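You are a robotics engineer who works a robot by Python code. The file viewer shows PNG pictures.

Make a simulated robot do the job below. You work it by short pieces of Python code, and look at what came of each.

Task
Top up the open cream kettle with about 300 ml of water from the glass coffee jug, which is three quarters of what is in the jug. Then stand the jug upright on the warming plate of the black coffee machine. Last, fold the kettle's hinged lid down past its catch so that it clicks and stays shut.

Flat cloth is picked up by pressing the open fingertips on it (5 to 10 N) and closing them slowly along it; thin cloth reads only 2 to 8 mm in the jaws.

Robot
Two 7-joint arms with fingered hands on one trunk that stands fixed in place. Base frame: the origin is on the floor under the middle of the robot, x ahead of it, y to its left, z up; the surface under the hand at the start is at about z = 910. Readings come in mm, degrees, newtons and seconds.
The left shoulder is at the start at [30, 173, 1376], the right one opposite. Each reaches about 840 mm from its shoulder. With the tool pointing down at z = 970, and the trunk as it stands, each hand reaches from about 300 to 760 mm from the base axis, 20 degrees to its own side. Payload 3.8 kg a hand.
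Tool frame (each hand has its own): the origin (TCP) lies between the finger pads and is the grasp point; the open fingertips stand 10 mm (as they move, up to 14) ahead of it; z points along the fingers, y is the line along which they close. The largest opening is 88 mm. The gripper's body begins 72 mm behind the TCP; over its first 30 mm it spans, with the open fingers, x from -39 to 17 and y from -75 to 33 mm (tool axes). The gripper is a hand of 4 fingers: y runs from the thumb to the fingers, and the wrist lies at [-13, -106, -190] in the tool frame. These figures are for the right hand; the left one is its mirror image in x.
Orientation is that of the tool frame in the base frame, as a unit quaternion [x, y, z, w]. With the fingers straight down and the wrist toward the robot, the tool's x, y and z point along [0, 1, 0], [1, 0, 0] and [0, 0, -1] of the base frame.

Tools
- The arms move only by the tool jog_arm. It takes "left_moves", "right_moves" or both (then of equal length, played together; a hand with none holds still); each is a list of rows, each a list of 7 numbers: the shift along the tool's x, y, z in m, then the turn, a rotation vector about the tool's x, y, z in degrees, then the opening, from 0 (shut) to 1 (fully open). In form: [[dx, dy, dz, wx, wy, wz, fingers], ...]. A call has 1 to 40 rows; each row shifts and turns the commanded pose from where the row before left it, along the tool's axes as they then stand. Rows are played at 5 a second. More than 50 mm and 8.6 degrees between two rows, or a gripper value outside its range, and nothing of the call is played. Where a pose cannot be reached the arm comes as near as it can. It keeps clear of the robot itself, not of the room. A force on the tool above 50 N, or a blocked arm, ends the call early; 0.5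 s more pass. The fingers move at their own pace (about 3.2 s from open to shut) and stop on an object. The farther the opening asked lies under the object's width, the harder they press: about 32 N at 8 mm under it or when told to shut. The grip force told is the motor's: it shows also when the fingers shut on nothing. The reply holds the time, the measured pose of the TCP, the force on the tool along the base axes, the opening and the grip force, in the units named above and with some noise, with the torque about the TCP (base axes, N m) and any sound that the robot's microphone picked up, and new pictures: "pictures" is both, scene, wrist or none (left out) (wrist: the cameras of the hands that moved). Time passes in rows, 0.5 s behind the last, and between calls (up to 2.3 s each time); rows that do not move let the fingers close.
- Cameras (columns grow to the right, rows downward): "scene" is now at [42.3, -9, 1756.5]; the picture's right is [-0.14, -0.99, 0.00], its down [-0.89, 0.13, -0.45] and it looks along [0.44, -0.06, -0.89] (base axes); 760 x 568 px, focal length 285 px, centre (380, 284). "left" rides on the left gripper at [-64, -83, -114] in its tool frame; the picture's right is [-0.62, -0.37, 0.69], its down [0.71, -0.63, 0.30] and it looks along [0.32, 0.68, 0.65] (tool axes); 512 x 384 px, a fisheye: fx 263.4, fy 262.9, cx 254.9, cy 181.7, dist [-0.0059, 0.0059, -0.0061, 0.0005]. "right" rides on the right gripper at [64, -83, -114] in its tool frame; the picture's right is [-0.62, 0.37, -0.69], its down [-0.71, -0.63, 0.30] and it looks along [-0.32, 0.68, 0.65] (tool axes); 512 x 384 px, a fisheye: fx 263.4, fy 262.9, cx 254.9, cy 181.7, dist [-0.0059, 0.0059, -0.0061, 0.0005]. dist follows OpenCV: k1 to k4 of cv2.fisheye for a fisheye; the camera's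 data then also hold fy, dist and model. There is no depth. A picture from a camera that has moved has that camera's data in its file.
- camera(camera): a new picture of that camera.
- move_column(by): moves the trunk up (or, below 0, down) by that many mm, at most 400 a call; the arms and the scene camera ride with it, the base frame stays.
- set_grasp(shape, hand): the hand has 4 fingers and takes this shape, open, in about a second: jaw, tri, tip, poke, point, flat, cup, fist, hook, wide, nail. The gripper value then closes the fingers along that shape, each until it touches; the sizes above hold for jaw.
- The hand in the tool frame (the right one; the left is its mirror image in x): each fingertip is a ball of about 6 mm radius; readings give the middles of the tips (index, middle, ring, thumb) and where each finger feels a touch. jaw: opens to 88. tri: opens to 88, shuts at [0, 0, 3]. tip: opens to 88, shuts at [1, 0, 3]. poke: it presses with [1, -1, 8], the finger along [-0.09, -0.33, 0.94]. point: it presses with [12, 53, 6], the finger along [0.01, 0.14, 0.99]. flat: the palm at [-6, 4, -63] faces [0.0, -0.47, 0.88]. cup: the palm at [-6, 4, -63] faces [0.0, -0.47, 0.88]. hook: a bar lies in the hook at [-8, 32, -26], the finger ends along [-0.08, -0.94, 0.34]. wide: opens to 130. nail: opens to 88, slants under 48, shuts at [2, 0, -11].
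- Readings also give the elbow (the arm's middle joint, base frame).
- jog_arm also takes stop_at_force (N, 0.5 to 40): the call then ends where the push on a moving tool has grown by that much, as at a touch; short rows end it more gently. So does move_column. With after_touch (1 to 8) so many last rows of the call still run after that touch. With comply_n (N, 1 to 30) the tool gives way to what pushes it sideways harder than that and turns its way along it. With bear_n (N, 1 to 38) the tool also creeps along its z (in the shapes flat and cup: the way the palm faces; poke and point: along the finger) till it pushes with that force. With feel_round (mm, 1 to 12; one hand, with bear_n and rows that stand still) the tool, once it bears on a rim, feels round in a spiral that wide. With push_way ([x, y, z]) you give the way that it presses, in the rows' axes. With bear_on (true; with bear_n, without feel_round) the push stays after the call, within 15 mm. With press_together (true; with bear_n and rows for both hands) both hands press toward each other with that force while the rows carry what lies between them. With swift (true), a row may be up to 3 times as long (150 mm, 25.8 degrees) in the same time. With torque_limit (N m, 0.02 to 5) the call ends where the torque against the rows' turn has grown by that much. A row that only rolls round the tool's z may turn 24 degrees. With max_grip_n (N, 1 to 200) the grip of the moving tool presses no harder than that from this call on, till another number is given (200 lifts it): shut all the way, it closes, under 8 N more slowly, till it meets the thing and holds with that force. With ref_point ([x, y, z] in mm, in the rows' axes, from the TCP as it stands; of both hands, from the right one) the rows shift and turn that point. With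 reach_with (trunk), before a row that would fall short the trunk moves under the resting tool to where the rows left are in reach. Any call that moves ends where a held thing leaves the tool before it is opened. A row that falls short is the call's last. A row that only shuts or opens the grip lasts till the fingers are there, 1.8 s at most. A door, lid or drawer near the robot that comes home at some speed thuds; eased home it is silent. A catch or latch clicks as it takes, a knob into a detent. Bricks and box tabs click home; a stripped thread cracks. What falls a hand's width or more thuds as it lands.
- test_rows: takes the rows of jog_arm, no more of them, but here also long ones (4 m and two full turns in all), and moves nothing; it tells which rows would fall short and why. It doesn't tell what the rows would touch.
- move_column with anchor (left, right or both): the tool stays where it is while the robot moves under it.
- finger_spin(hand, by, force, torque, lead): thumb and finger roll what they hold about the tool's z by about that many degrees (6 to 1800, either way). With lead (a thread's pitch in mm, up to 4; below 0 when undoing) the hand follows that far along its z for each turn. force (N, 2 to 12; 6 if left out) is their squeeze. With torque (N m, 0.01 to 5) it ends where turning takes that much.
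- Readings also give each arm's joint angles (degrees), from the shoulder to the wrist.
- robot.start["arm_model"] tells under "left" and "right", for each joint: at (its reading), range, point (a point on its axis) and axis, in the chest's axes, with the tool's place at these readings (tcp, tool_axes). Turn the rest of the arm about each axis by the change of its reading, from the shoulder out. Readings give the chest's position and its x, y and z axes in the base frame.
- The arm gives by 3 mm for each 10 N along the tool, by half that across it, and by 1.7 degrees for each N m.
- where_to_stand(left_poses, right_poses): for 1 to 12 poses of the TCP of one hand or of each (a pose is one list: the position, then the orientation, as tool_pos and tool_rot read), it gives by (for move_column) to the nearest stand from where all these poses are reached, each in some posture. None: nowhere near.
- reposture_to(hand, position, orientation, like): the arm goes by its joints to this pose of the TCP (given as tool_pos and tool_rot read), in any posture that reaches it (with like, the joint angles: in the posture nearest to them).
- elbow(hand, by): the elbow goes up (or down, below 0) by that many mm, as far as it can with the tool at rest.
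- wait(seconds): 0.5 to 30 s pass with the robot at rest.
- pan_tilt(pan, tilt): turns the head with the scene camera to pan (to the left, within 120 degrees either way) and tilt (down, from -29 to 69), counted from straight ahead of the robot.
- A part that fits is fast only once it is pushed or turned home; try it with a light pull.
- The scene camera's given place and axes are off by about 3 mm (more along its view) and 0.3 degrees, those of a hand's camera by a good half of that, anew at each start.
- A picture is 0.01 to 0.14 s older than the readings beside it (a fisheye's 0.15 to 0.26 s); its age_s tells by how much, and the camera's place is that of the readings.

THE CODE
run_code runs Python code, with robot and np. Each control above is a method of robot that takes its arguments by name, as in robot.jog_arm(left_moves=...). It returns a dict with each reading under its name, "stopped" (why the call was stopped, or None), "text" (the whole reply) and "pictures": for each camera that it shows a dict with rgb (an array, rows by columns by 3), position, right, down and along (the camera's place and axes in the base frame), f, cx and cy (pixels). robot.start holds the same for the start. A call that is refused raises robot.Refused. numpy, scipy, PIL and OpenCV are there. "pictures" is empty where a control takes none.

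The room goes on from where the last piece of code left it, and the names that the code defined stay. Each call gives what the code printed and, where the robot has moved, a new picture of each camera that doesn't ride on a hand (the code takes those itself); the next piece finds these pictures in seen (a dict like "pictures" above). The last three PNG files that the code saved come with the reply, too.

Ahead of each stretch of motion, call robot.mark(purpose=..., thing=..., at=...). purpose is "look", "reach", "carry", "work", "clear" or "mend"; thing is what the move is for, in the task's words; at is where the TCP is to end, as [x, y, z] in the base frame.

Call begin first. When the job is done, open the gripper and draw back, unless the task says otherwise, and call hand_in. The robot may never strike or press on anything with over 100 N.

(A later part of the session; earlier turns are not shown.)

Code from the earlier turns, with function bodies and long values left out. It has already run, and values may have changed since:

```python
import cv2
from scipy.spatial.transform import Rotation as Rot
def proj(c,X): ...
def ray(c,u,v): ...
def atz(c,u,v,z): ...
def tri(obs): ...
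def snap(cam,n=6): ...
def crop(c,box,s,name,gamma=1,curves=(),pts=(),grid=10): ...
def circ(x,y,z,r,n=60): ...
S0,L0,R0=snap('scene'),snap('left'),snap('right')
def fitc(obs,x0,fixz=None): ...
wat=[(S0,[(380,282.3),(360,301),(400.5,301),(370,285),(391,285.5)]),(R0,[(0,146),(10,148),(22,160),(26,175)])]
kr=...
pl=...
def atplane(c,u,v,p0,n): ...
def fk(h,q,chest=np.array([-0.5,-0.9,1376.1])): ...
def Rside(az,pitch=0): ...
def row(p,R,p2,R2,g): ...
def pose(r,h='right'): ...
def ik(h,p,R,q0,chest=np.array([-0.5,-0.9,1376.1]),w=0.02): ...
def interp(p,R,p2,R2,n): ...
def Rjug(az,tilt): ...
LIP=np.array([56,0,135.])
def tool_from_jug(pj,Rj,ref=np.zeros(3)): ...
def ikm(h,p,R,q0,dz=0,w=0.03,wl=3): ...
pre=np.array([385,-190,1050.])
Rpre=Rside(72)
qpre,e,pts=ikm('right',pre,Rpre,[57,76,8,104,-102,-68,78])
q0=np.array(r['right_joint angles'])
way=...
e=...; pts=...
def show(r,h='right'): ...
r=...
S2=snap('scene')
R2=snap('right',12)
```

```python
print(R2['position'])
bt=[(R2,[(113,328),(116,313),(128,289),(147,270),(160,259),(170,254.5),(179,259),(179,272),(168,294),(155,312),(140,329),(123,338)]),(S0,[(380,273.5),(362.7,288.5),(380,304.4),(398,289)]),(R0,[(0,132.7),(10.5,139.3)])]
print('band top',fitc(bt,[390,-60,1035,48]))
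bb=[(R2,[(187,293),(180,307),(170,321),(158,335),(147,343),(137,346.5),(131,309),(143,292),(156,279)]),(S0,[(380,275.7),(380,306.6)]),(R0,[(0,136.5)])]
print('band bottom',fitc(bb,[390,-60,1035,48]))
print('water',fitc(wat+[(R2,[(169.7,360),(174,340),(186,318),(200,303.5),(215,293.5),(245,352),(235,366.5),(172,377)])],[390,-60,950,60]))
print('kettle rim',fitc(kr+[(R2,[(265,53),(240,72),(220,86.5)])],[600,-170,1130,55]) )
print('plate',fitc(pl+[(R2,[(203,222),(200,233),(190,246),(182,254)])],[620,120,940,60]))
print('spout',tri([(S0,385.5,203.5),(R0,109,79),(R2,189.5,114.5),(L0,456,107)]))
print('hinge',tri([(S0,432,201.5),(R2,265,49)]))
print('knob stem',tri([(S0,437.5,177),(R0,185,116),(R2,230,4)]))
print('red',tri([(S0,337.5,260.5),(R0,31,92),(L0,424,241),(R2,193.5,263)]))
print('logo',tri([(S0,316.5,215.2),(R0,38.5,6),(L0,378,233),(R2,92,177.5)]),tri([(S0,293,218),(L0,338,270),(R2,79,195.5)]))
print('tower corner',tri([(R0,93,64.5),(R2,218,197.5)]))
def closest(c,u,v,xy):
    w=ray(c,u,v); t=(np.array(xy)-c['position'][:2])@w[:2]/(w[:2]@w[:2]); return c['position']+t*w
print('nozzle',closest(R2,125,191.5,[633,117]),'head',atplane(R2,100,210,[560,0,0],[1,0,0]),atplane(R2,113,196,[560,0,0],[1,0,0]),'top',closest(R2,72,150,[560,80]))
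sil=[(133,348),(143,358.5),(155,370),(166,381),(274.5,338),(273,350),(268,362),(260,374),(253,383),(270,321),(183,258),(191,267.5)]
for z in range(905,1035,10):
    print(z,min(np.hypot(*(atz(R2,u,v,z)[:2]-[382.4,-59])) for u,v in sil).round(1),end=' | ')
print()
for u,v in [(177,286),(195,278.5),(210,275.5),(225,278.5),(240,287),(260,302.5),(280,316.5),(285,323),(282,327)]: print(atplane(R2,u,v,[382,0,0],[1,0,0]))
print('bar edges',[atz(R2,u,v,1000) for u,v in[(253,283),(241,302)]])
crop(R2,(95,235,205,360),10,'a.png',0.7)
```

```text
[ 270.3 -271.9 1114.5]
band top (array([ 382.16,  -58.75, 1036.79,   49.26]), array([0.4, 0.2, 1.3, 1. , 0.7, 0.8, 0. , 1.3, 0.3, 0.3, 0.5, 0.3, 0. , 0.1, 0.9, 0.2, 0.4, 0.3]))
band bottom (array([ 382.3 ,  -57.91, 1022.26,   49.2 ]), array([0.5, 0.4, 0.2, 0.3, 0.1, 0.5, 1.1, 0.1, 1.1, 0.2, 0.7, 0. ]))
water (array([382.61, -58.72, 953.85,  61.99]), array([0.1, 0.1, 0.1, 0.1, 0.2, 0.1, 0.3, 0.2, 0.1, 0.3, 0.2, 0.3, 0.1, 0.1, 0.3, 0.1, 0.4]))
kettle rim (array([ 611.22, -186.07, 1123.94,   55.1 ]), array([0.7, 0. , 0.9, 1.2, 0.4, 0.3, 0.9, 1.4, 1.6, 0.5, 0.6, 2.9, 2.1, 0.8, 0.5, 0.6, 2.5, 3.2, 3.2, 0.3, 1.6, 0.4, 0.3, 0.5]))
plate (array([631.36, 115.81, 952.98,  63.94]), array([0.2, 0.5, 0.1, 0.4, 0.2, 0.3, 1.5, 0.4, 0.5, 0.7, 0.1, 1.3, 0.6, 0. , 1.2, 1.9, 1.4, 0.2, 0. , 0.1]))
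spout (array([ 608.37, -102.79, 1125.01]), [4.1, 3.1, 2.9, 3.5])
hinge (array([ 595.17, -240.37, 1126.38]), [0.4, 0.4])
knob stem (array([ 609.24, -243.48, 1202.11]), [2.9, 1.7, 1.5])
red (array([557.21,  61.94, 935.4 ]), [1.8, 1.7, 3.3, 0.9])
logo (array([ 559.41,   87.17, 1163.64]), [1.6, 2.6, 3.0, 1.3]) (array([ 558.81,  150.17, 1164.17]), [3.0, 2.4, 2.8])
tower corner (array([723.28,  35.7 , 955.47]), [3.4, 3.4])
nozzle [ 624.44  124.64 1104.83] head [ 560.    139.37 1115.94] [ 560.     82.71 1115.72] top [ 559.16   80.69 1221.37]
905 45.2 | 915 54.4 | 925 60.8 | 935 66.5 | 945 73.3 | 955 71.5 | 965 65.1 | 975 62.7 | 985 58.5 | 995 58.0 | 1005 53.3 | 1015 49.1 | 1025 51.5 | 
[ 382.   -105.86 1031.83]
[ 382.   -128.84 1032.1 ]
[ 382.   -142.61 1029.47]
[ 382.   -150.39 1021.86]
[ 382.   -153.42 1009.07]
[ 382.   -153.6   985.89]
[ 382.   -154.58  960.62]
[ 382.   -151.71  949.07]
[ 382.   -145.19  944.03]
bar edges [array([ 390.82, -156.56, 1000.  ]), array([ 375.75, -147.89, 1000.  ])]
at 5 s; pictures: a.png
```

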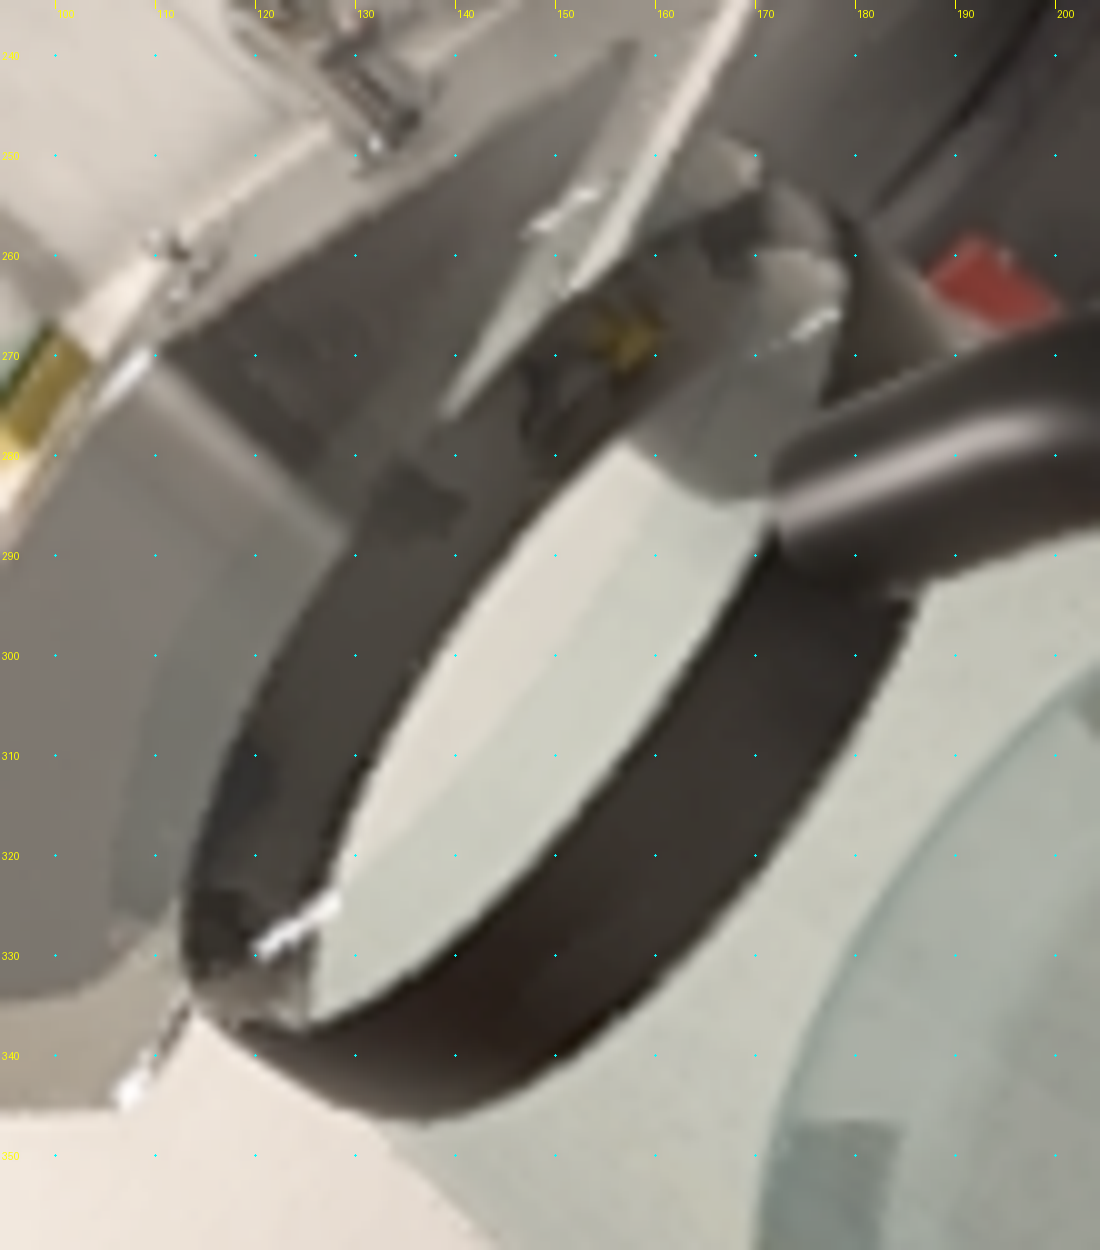

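```python
from scipy.spatial.transform import RotationSpline
from scipy.interpolate import PchipInterpolator
def spline(keys,mm=20,deg=6,ease=True):
    # keys: list of (p,R); smooth path through them, eased at both ends
    d=[0]
    for (a,A),(b,B) in zip(keys[:-1],keys[1:]):
        d.append(d[-1]+max(np.linalg.norm(np.array(b)-a)/mm,np.degrees(Rot.from_matrix(A.T@B).magnitude())/deg,1e-3))
    d=np.array(d); Pp=PchipInterpolator(d,np.array([k[0] for k in keys])); Rs=RotationSpline(d,Rot.from_matrix([k[1] for k in keys]))
    n=max(1,int(np.ceil(d[-1]+(1.6 if ease else 0)))); w=np.ones(n)
    if ease and n>=4: w[[0,-1]]=0.4; w[[1,-2]]=0.8
    s=np.minimum(np.cumsum(w)/w.sum()*d[-1],d[-1])
    return [(Pp(x),Rs(x).as_matrix()) for x in s]
def rows_of(p,R,path,g):
    o=[]
    for a,B in path: o.append([float(v) for v in row(p,R,a,B,g)]); p,R=np.array(a),B
    return o
p,R=pose(r)
appr=spline([(p,R),(np.array([376,-119,1007.]),Rside(90))],16,5)+spline([(np.array([376,-119,1007.]),Rside(90)),(np.array([361,-114,1006.]),Rside(90))],6,5,False)
pJT=np.array([-94.5+46,17,96.]); LIP=np.array([56,0,136.])
def test_path(keys,p,R,g=1):
    rows=rows_of(p,R,keys,g); return robot.test_rows(right_moves=rows)['text'].split('\n')[0]
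base=[appr[-1]]
def J(x,y,z,az,t): return tool_from_jug([x,y,z],Rjug(az,t))
def Lp(x,y,z,az,t): return tool_from_jug([x,y,z],Rjug(az,t),LIP)
A=[J(430,-50,1000,80,0),J(490,-40,1100,65,0),J(510,-60,1160,45,10),J(500,-100,1160,25,25),J(480,-150,1140,10,38),Lp(582,-168,1160,5,52),Lp(585,-168,1150,5,70),Lp(585,-168,1145,5,88)]
print(test_path(base+A,p,R))
print(test_path(base+A+A[::-1][1:-1]+[J(500,-20,1010,60,0),J(540,-10,960,55,0),J(632,116,958,55,0)],p,R))
q=np.array(r['right_joint angles']); pc,Rc=p,R
for p2,R2_ in base+A+A[::-1][1:-1]+[J(500,-20,1010,60,0),J(540,-10,960,55,0),J(632,116,958,55,0)]:
    for a,B in interp(pc,Rc,p2,R2_,4): q,e,pts=ikm('right',a,B,q,0,w=0.1)
    pc,Rc=p2,R2_
    print(p2.round(),q.round(),round(e,1),'elbow',pts[3].round(),'wrist',pts[5].round())
```

```text
every row is in reach
every row is in reach
[ 361. -114. 1006.] [  54.   87.    5.   97. -103.  -68.   75.] 0.0 elbow [ 224. -411. 1271.] wrist [ 255. -304.  993.]
[ 405.  -95. 1096.] [ 54.  76.  15. 116. -85. -62.  62.] 0.0 elbow [ 227. -427. 1331.] wrist [ 268. -263. 1083.]
[ 454.  -77. 1196.] [ 50.  67.  28. 132. -53. -68.  44.] 0.0 elbow [ 241. -419. 1389.] wrist [ 278. -204. 1183.]
[ 476.  -70. 1263.] [ 39.  60.  41. 144. -10. -87.  26.] 0.0 elbow [ 271. -377. 1452.] wrist [ 267. -129. 1283.]
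[ 490.  -86. 1268.] [  27.   58.   50.  140.   29. -100.   21.] 0.0 elbow [ 295. -326. 1483.] wrist [ 284.  -65. 1336.]
[ 498. -130. 1246.] [ 22.  54.  48. 132.  52. -99.  21.] 0.0 elbow [ 294. -306. 1510.] wrist [ 324.  -53. 1352.]
[ 485. -159. 1218.] [ 21.  51.  45. 127.  66. -92.  13.] 0.0 elbow [ 286. -307. 1524.] wrist [ 349.  -65. 1360.]
[ 510. -157. 1235.] [ 18.  50.  46. 110.  84. -90. -14.] 0.0 elbow [ 286. -293. 1535.] wrist [ 425.  -59. 1409.]
[ 540. -155. 1248.] [ 10.  55.  42.  86.  97. -97. -40.] 0.0 elbow [ 308. -255. 1520.] wrist [ 512.  -51. 1437.]
[ 510. -157. 1235.] [ 14.  47.  40. 110.  87. -85. -14.] 0.0 elbow [ 281. -279. 1552.] wrist [ 425.  -59. 1409.]
[ 485. -159. 1218.] [ 14.  46.  36. 127.  69. -85.  16.] 0.0 elbow [ 279. -284. 1552.] wrist [ 349.  -65. 1360.]
[ 498. -130. 1246.] [ 11.  46.  34. 132.  57. -89.  28.] 0.0 elbow [ 282. -268. 1556.] wrist [ 324.  -53. 1352.]
[ 490.  -86. 1268.] [ 10.  46.  31. 140.  36. -90.  37.] 0.0 elbow [ 282. -266. 1558.] wrist [ 284.  -65. 1336.]
[ 476.  -70. 1263.] [ 18.  49.  20. 144.  -5. -89.  47.] 0.0 elbow [ 286. -303. 1526.] wrist [ 267. -129. 1283.]
[ 454.  -77. 1196.] [ 28.  61.   7. 132. -49. -85.  58.] 0.0 elbow [ 296. -345. 1447.] wrist [ 278. -204. 1183.]
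[ 461.  -54. 1106.] [ 29.  80.   8. 119. -47. -90.  52.] 0.0 elbow [ 314. -326. 1343.] wrist [ 274. -165. 1093.]
[ 498.  -40. 1056.] [ 29.  90.  11. 105. -43. -87.  52.] 0.0 elbow [ 314. -304. 1291.] wrist [ 303. -135. 1043.]
[ 590.   86. 1054.] [ 13. 101.  22.  79. -30. -73.  51.] 0.0 elbow [ 334. -195. 1268.] wrist [ 395.   -9. 1041.]
at 5 s; pictures: scene
```

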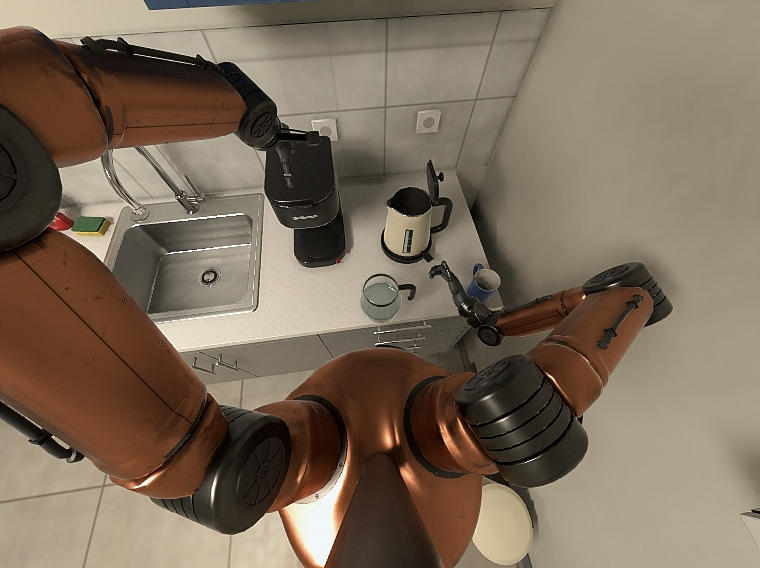

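```python
robot.mark(purpose='reach',thing='glass coffee jug',at=[361,-114,1006])
rows=rows_of(p,R,appr,1)+[[0,0,0,0,0,0,1]]*4
print(len(rows))
r=robot.jog_arm(right_moves=rows); show(r); r_base=r
R3=snap('right',10); S3=snap('scene')
crop(R3,(90,100,370,384),4,'a.png',0.7,curves=[circ(382.3,-58.7,1036.8,49.2),circ(382.4,-58.7,954,62)])
crop(S3,(350,260,470,350),10,'b.png',0.7)
```

```text
14
{'stopped': None, 't': 7.7, 'right_tool_pos': [360.9, -115.1, 1007.3], 'right_tool_rot': [0.5, 0.501, 0.499, -0.5], 'right_force': [0.6, -0.2, 0.9], 'right_mean force': [-0.22, -0.02, 0.17], 'right_ft_torque': [0.02, -0.03, -0.02], 'right_opening': 40.2, 'right_grip_force': 0.0, 'right_shape': 'hook', 'right_fingertips': [[6.8, 27.9, -12.6], [-9.7, 31.7, -8.1], [-24.1, 26.1, -13.3], [40.4, 39.9, -35.1]], 'right_joint angles': [53.4, 86.2, 5.1, 98.0, -103.3, -68.1, 74.6], 'right_elbow': [226.1, -411.4, 1274.4], "right joints allow a turn about the tool's z of": [80.0, -100.0], 'trunk travel left (down, up)': [-383.0, 207.0], 'chest position': [0.3, 0.0, 1375.8], 'head pan, tilt': [-8.2, 63.5]}
at 8 s; pictures: scene, a.png, b.png
```

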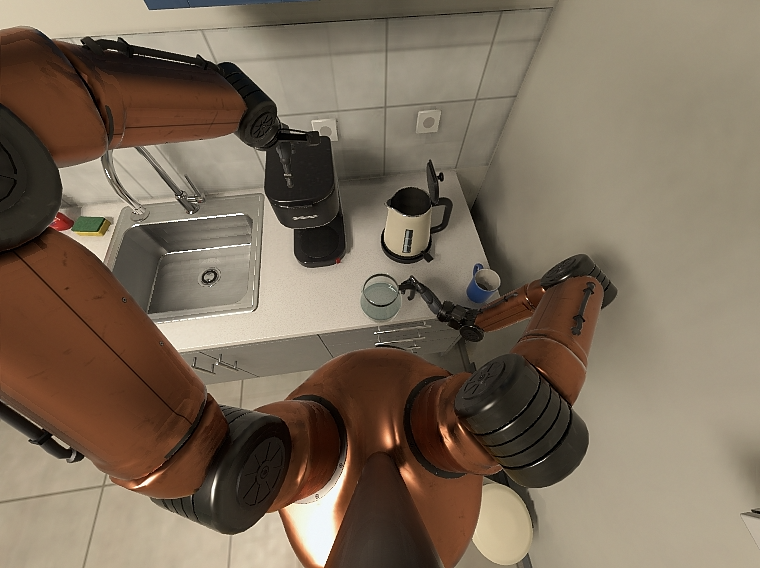

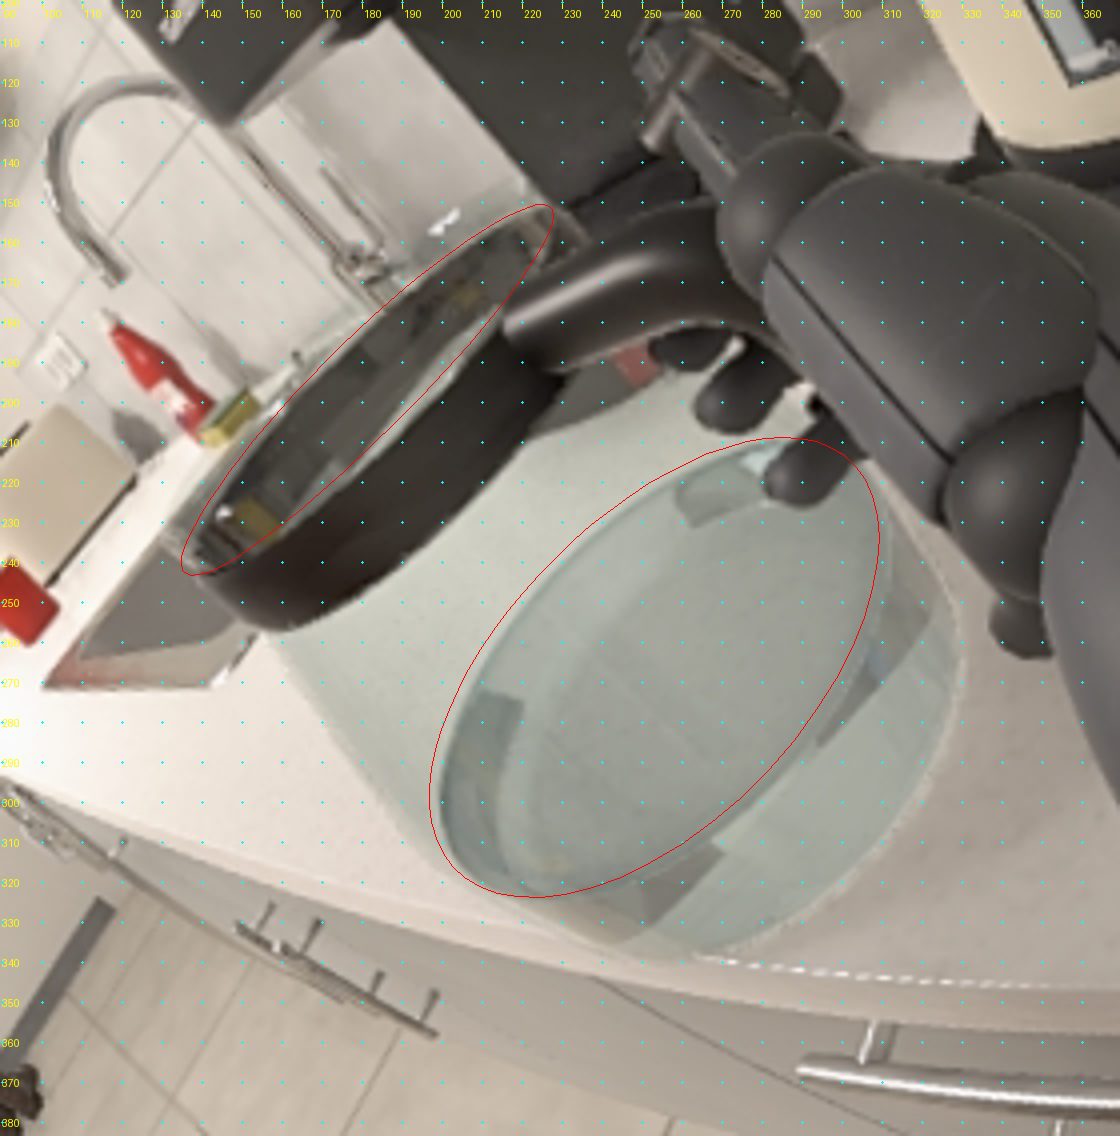

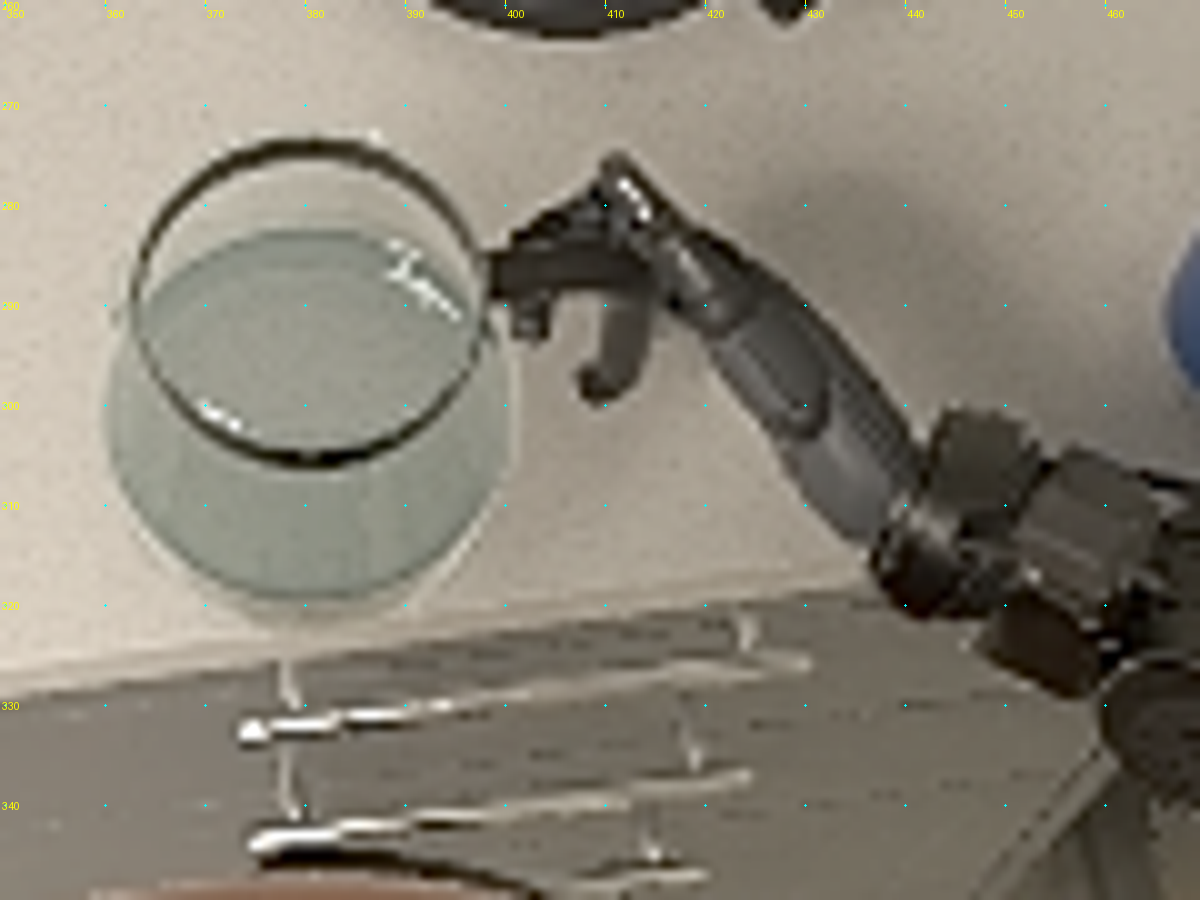

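```python
r=robot.jog_arm(right_moves=[[0,0,0,0,0,0,0.55]]); show(r)
R4=snap('right',4); S4=snap('scene',4)
crop(R4,(90,100,370,384),4,'a.png',0.7,curves=[circ(382.3,-58.7,1036.8,49.2),circ(382.4,-58.7,954,62)])
crop(S4,(350,260,470,350),10,'b.png',0.7)
```

```text
{'stopped': None, 't': 9.1, 'right_tool_pos': [361.2, -114.8, 1007.1], 'right_tool_rot': [0.5, 0.502, 0.498, -0.5], 'right_force': [0.6, 1.0, -0.4], 'right_mean force': [0.67, 0.2, -0.03], 'right_ft_torque': [0.02, 0.04, 0.04], 'right_opening': 22.7, 'right_grip_force': 3.5, 'right_shape': 'hook', 'right_fingertips': [[5.9, 12.6, -26.3], [-9.0, 11.8, -22.2], [-22.7, 8.0, -24.7], [35.3, 43.4, -36.8]], 'right_touch': [[10.9, 18.1, -26.2], None, [-25.4, 27.2, -45.3], None], 'right_joint angles': [53.4, 86.2, 5.1, 97.9, -103.3, -68.0, 74.7], 'right_elbow': [226.1, -411.4, 1274.4], "right joints allow a turn about the tool's z of": [80.0, -100.0], 'trunk travel left (down, up)': [-383.0, 207.0], 'chest position': [0.6, 0.1, 1375.8], 'head pan, tilt': [-8.2, 63.5]}
at 9 s; pictures: scene, a.png, b.png
```

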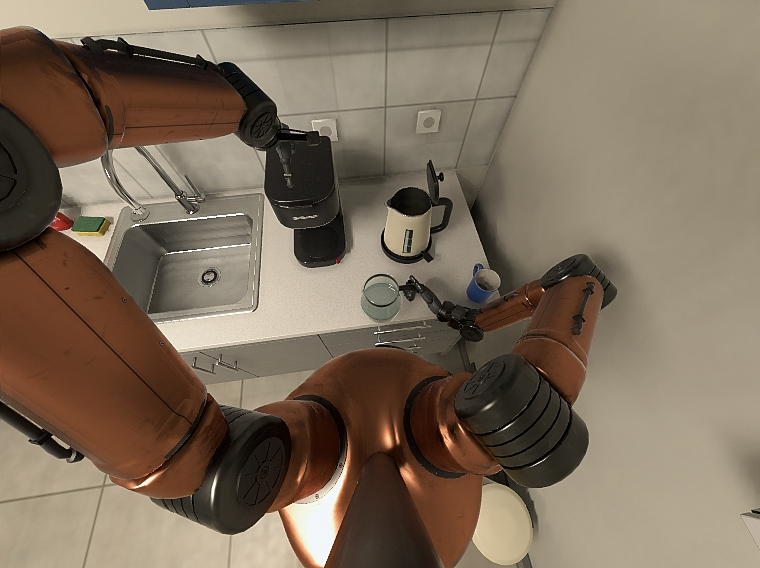

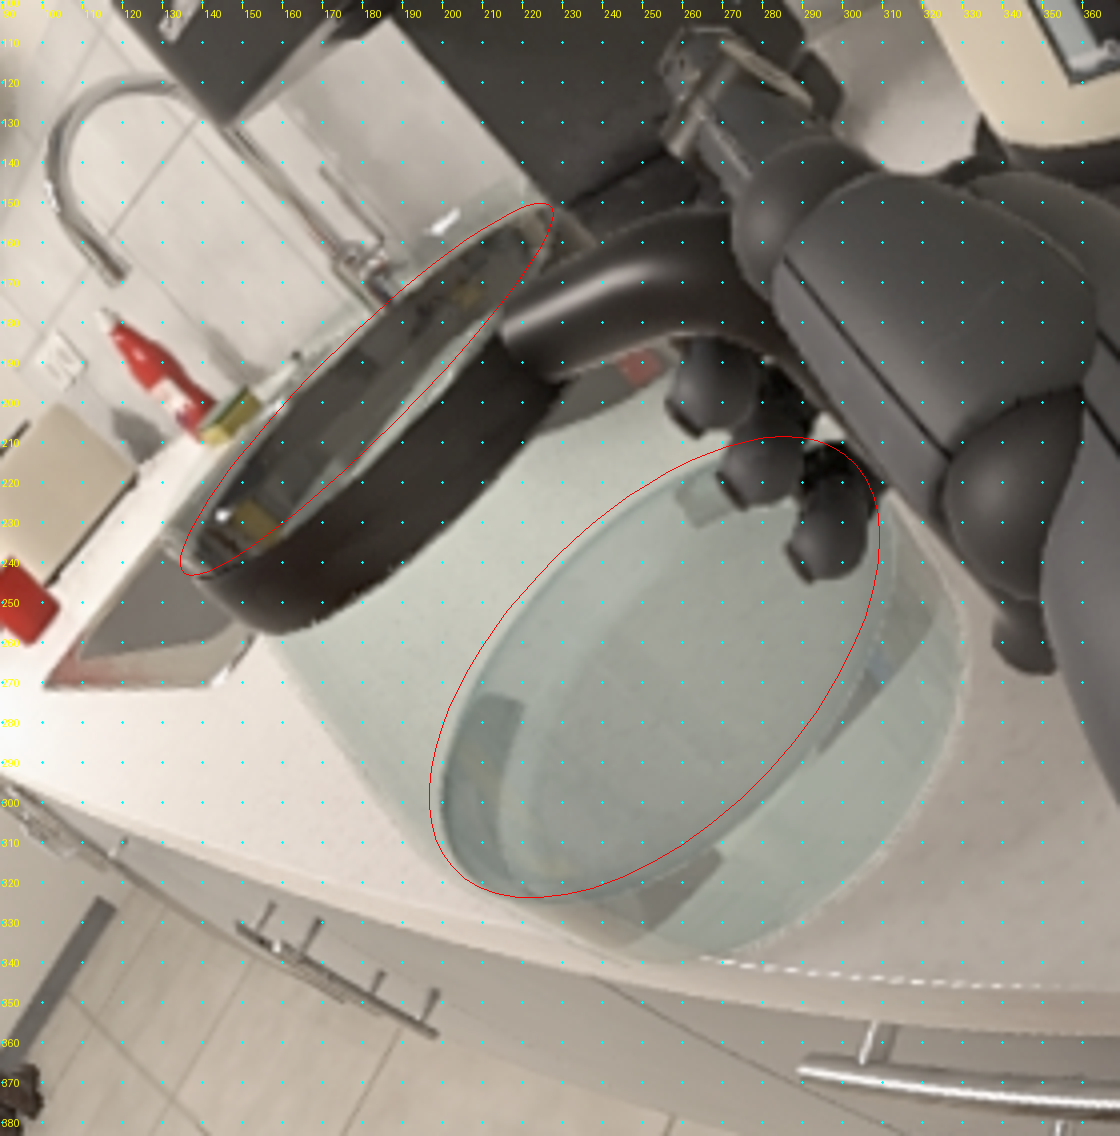

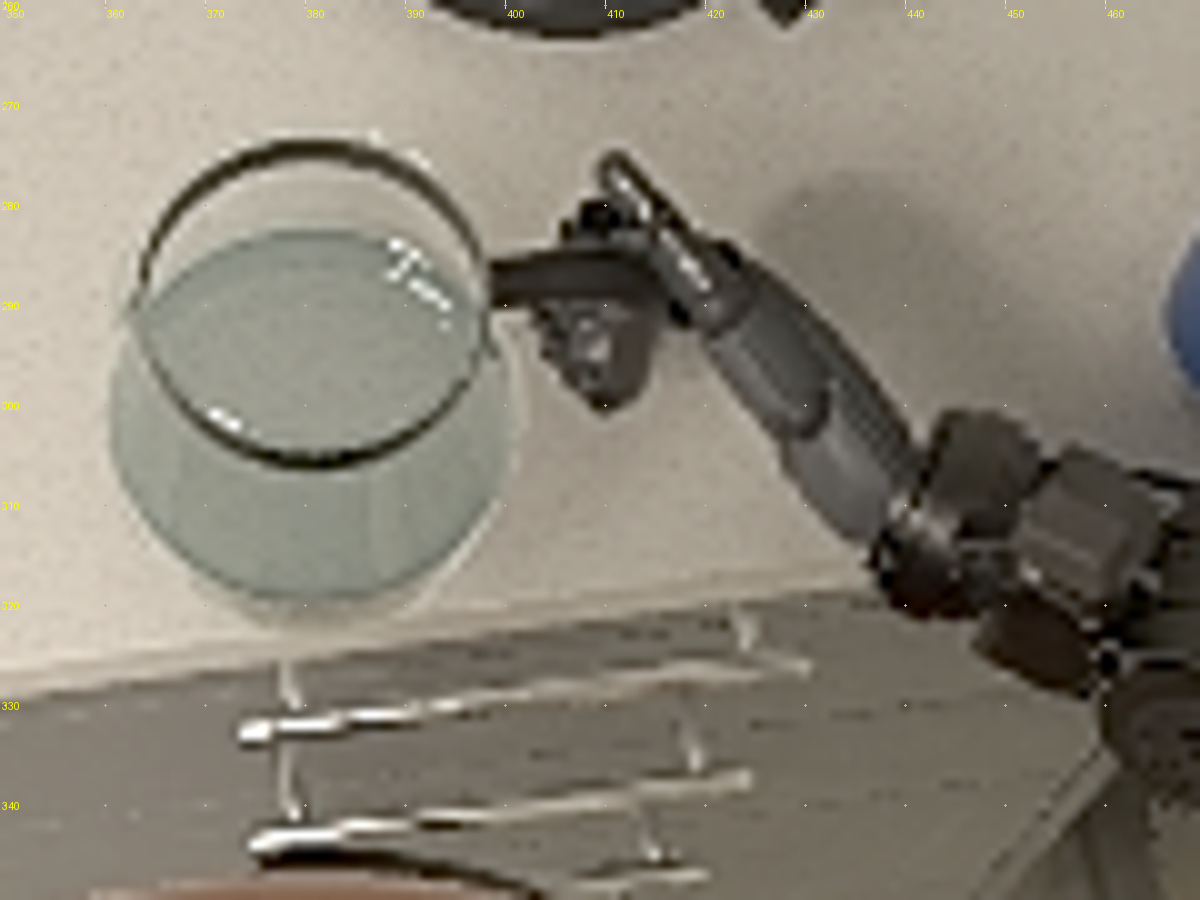

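```python
r=robot.jog_arm(right_moves=[[0,0.001,0.001,0,0,0,g] for g in(0.47,0.4,0.33,0.25)]+[[0,0,0,0,0,0,0]]*2); show(r)
R4=snap('right',4); S4=snap('scene',4)
crop(R4,(90,100,370,384),4,'a.png',0.7,curves=[circ(382.3,-58.7,1036.8,49.2),circ(382.4,-58.7,954,62)])
crop(S4,(350,260,470,350),10,'b.png',0.7)
```

```text
{'stopped': None, 't': 10.7, 'right_tool_pos': [365.6, -109.2, 1005.5], 'right_tool_rot': [0.5, 0.502, 0.498, -0.5], 'right_force': [0.7, 1.4, -0.3], 'right_mean force': [0.53, 1.15, 0.03], 'right_ft_torque': [-0.01, -0.02, 0.07], 'right_opening': 12.6, 'right_grip_force': 14.1, 'right_shape': 'hook', 'right_fingertips': [[5.7, 4.9, -33.4], [-8.5, 5.1, -33.7], [-23.1, 2.4, -33.5], [34.2, 43.8, -36.5]], 'right_touch': [[8.5, 9.2, -33.9], None, [-24.1, 23.3, -48.0], None], 'right_joint angles': [52.8, 86.6, 5.5, 97.4, -102.8, -67.7, 74.9], 'right_elbow': [227.9, -406.5, 1269.2], "right joints allow a turn about the tool's z of": [80.0, -100.0], 'trunk travel left (down, up)': [-383.0, 207.0], 'chest position': [0.6, 0.2, 1375.8], 'head pan, tilt': [-8.2, 63.5]}
at 11 s; pictures: scene, a.png, b.png
```

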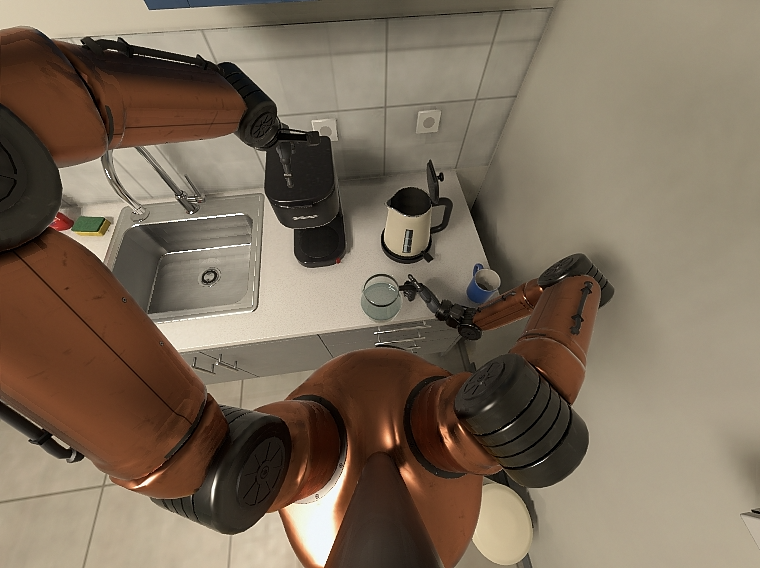

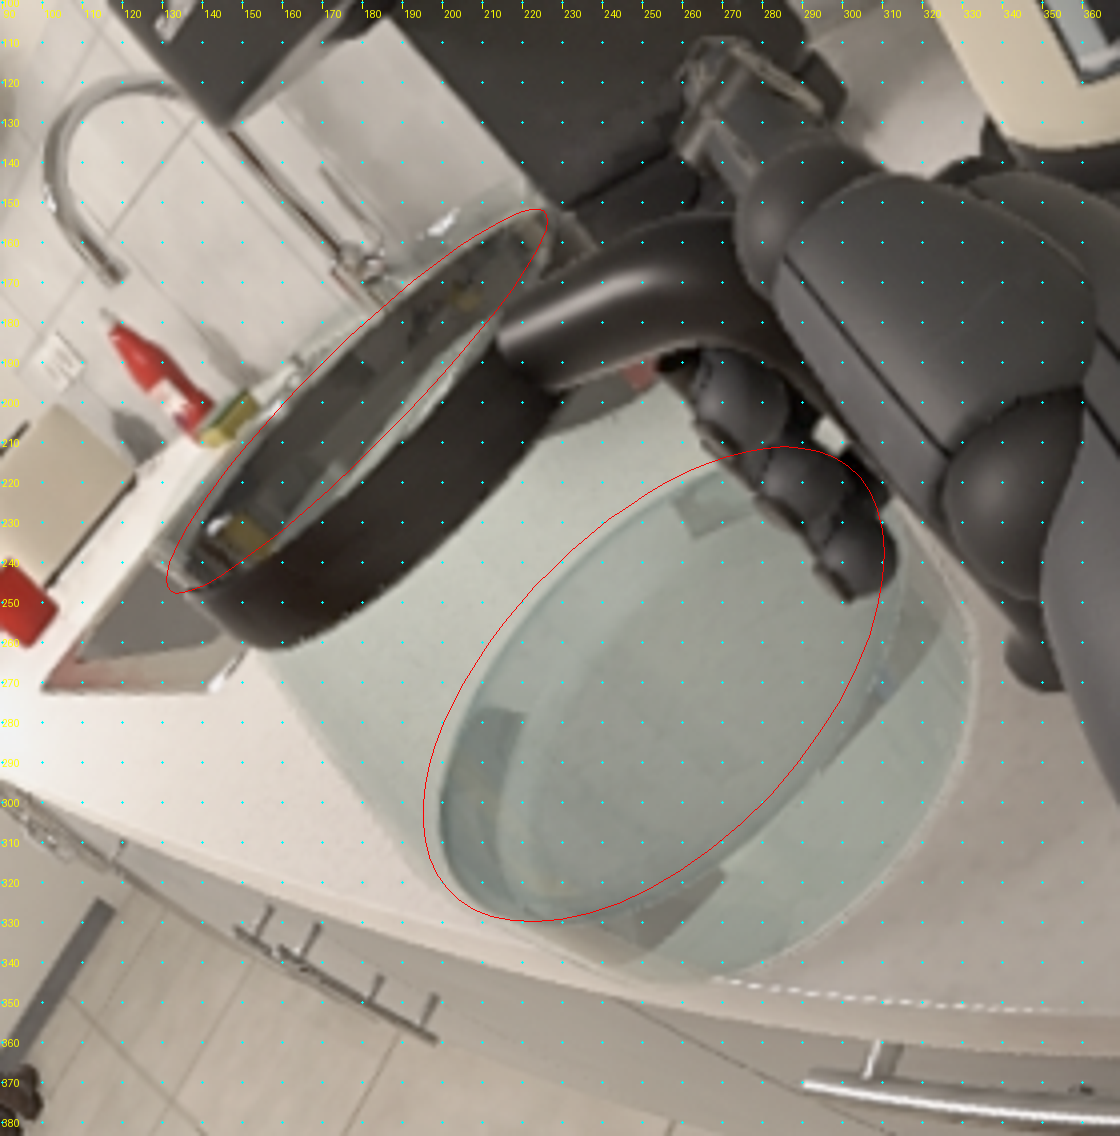

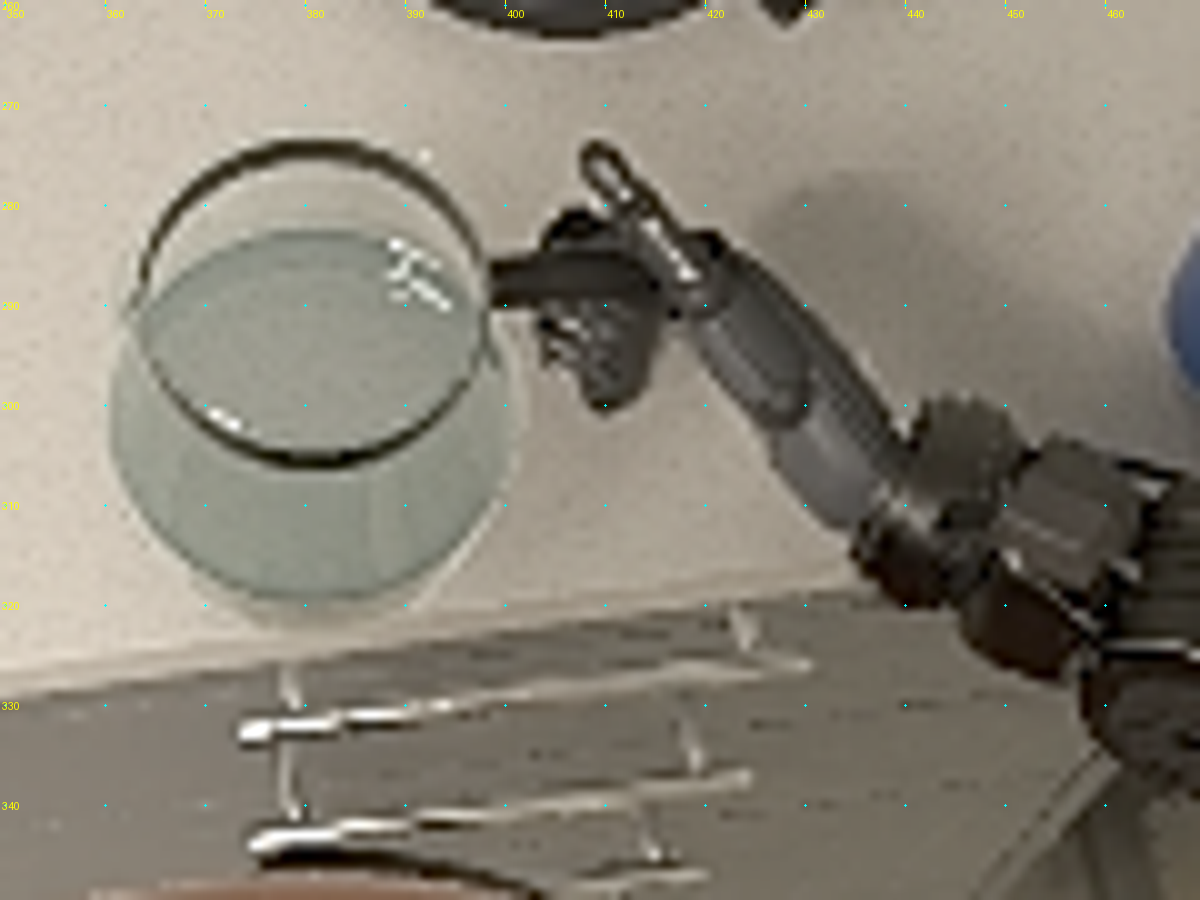

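```python
r=robot.wait(seconds=1.0); show(r)
R4=snap('right',8); r_grasp=r
robot.mark(purpose='carry',thing='glass coffee jug',at=[370,-109,1036])
r=robot.jog_arm(right_moves=[[d/1000,e/1000,0,0,0,0,0] for d,e in((2,0),(4,0),(6,0),(7,1),(7,2),(4,2))]+[[0,0,0,0,0,0,0]]*4); show(r)
R5=snap('right',8); S5=snap('scene',4)
crop(R5,(90,100,370,384),4,'a.png',0.7)
crop(S5,(350,260,470,350),10,'b.png',0.7)
```

```text
{'stopped': None, 't': 11.7, 'right_tool_pos': [365.5, -109.1, 1005.4], 'right_tool_rot': [0.5, 0.502, 0.498, -0.5], 'right_force': [1.5, 2.2, 0.0], 'right_mean force': [0.97, 1.19, -0.16], 'right_ft_torque': [0.03, 0.0, 0.03], 'right_opening': 7.6, 'right_grip_force': 22.3, 'right_shape': 'hook', 'right_fingertips': [[6.1, 3.2, -36.3], [-8.6, 3.7, -37.8], [-22.9, 1.1, -38.5], [34.2, 43.8, -36.5]], 'right_touch': [[8.1, 6.8, -36.5], [-8.8, 6.3, -40.6], [-25.9, 20.5, -47.9], None], 'right_joint angles': [52.8, 86.7, 5.5, 97.4, -102.8, -67.7, 74.8], 'right_elbow': [227.9, -406.5, 1269.2], 'trunk travel left (down, up)': [-383.0, 207.0], 'chest position': [0.5, 0.2, 1375.8], 'head pan, tilt': [-8.2, 63.5]}
{'stopped': None, 't': 14.2, 'right_tool_pos': [371.6, -110.6, 1035.4], 'right_tool_rot': [0.501, 0.503, 0.498, -0.498], 'right_force': [-0.1, -0.4, -7.2], 'right_mean force': [0.17, -0.04, -7.53], 'right_ft_torque': [-0.17, -0.07, 0.03], 'right_opening': 0.1, 'right_grip_force': 32.5, 'right_shape': 'hook', 'right_fingertips': [[5.6, -5.5, -48.5], [-9.3, -4.2, -55.6], [-23.0, -2.8, -53.6], [34.2, 43.8, -36.5]], 'right_touch': [[6.9, -1.2, -48.1], [-8.8, -0.6, -54.8], [-23.2, 0.1, -55.2], [17.4, 5.1, -53.6]], 'right_joint angles': [52.2, 81.6, 6.7, 103.4, -101.0, -66.4, 73.5], 'right_elbow': [232.6, -416.3, 1300.5], "right joints allow a turn about the tool's z of":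 [80.0, -120.0], 'trunk travel left (down, up)': [-383.0, 207.0], 'chest position': [0.8, -0.1, 1375.8], 'head pan, tilt': [-8.2, 63.5]}
at 14 s; pictures: scene, a.png, b.png
```

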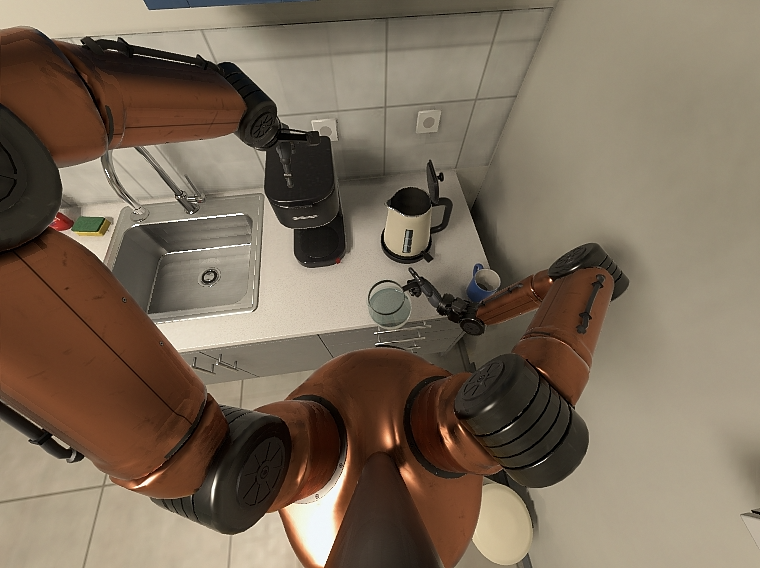

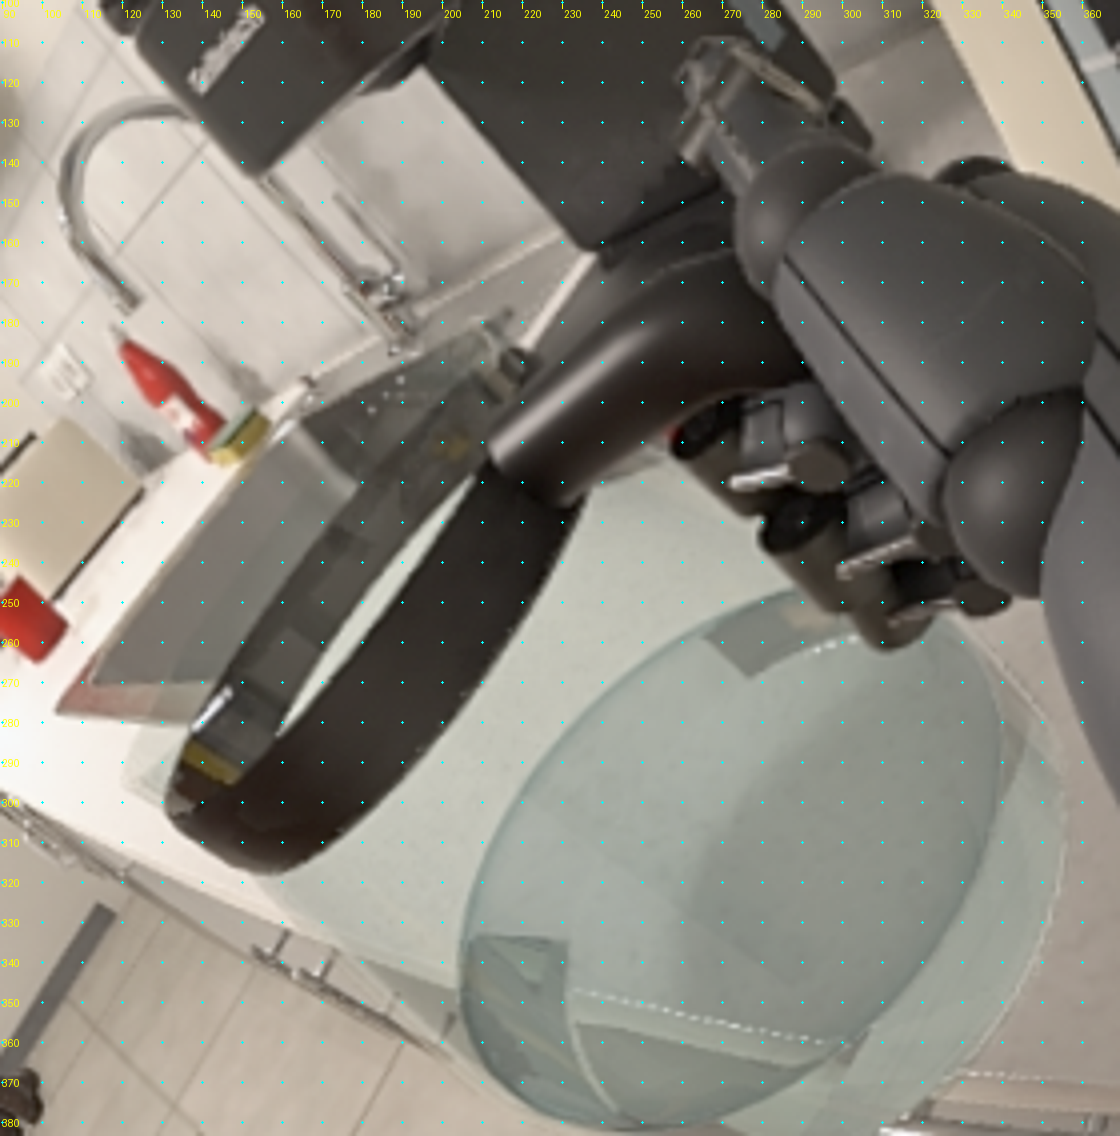

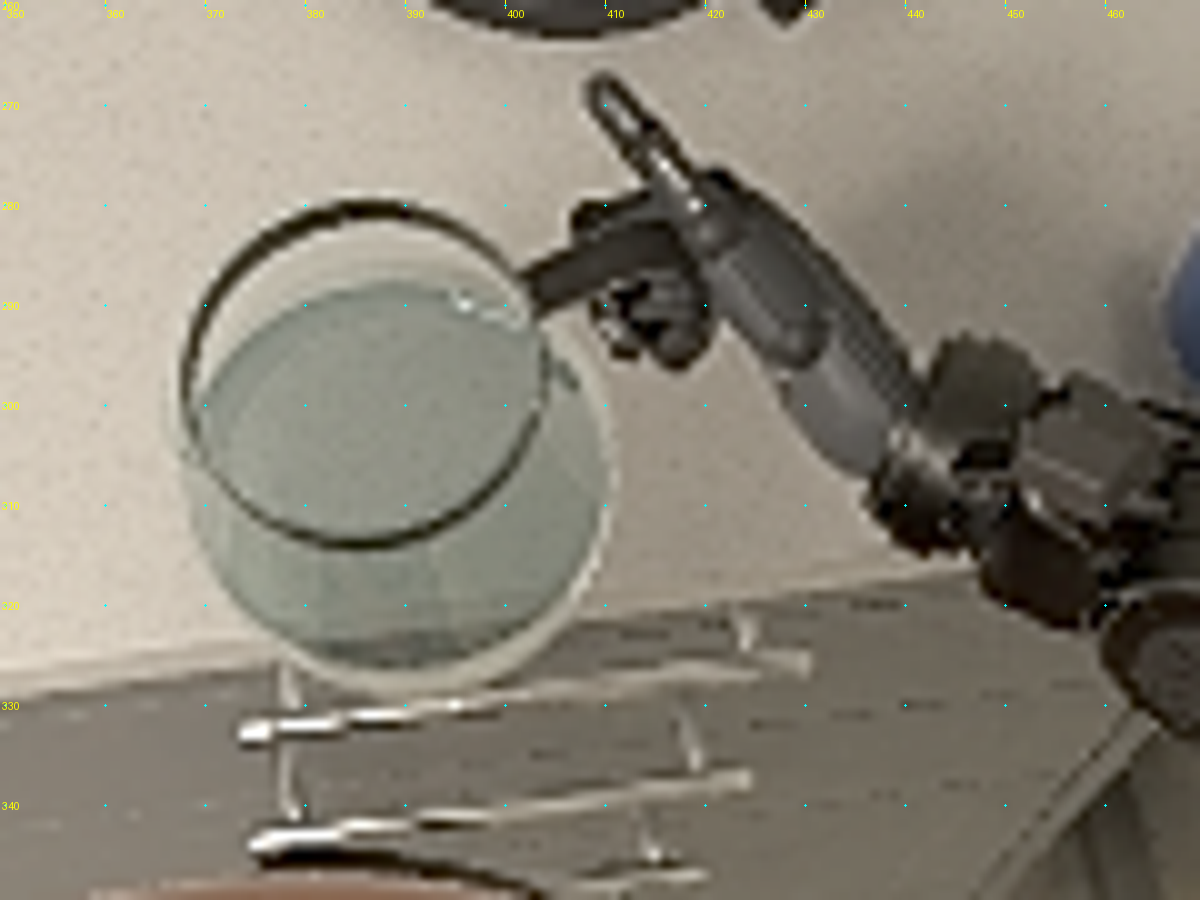

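```python
def enh(c,box,s,name,lo,hi,**k):
    d=dict(c); d['rgb']=(np.clip((c['rgb'].astype(float)-lo)/(hi-lo),0,1)*255).astype(np.uint8); crop(d,box,s,name,**k)
def chroma(c):
    a=cv2.GaussianBlur(c['rgb'].astype(float),(0,0),0.7); g=np.log((a[...,1]+5)/(a[...,0]+5)); m=np.median(g)
    d=dict(c); d['rgb']=np.repeat((np.clip((g-m)*5+0.35,0,1)*255).astype(np.uint8)[...,None],3,2); return d
R5=snap('right',20)
crop(chroma(R3),(110,130,350,350),5,'a.png')
crop(chroma(R5),(100,160,370,384),5,'b.png')
crop(R3,(115,135,255,275),8,'c.png',0.7)
```

```text
at 14 s; pictures: a.png, b.png, c.png
```

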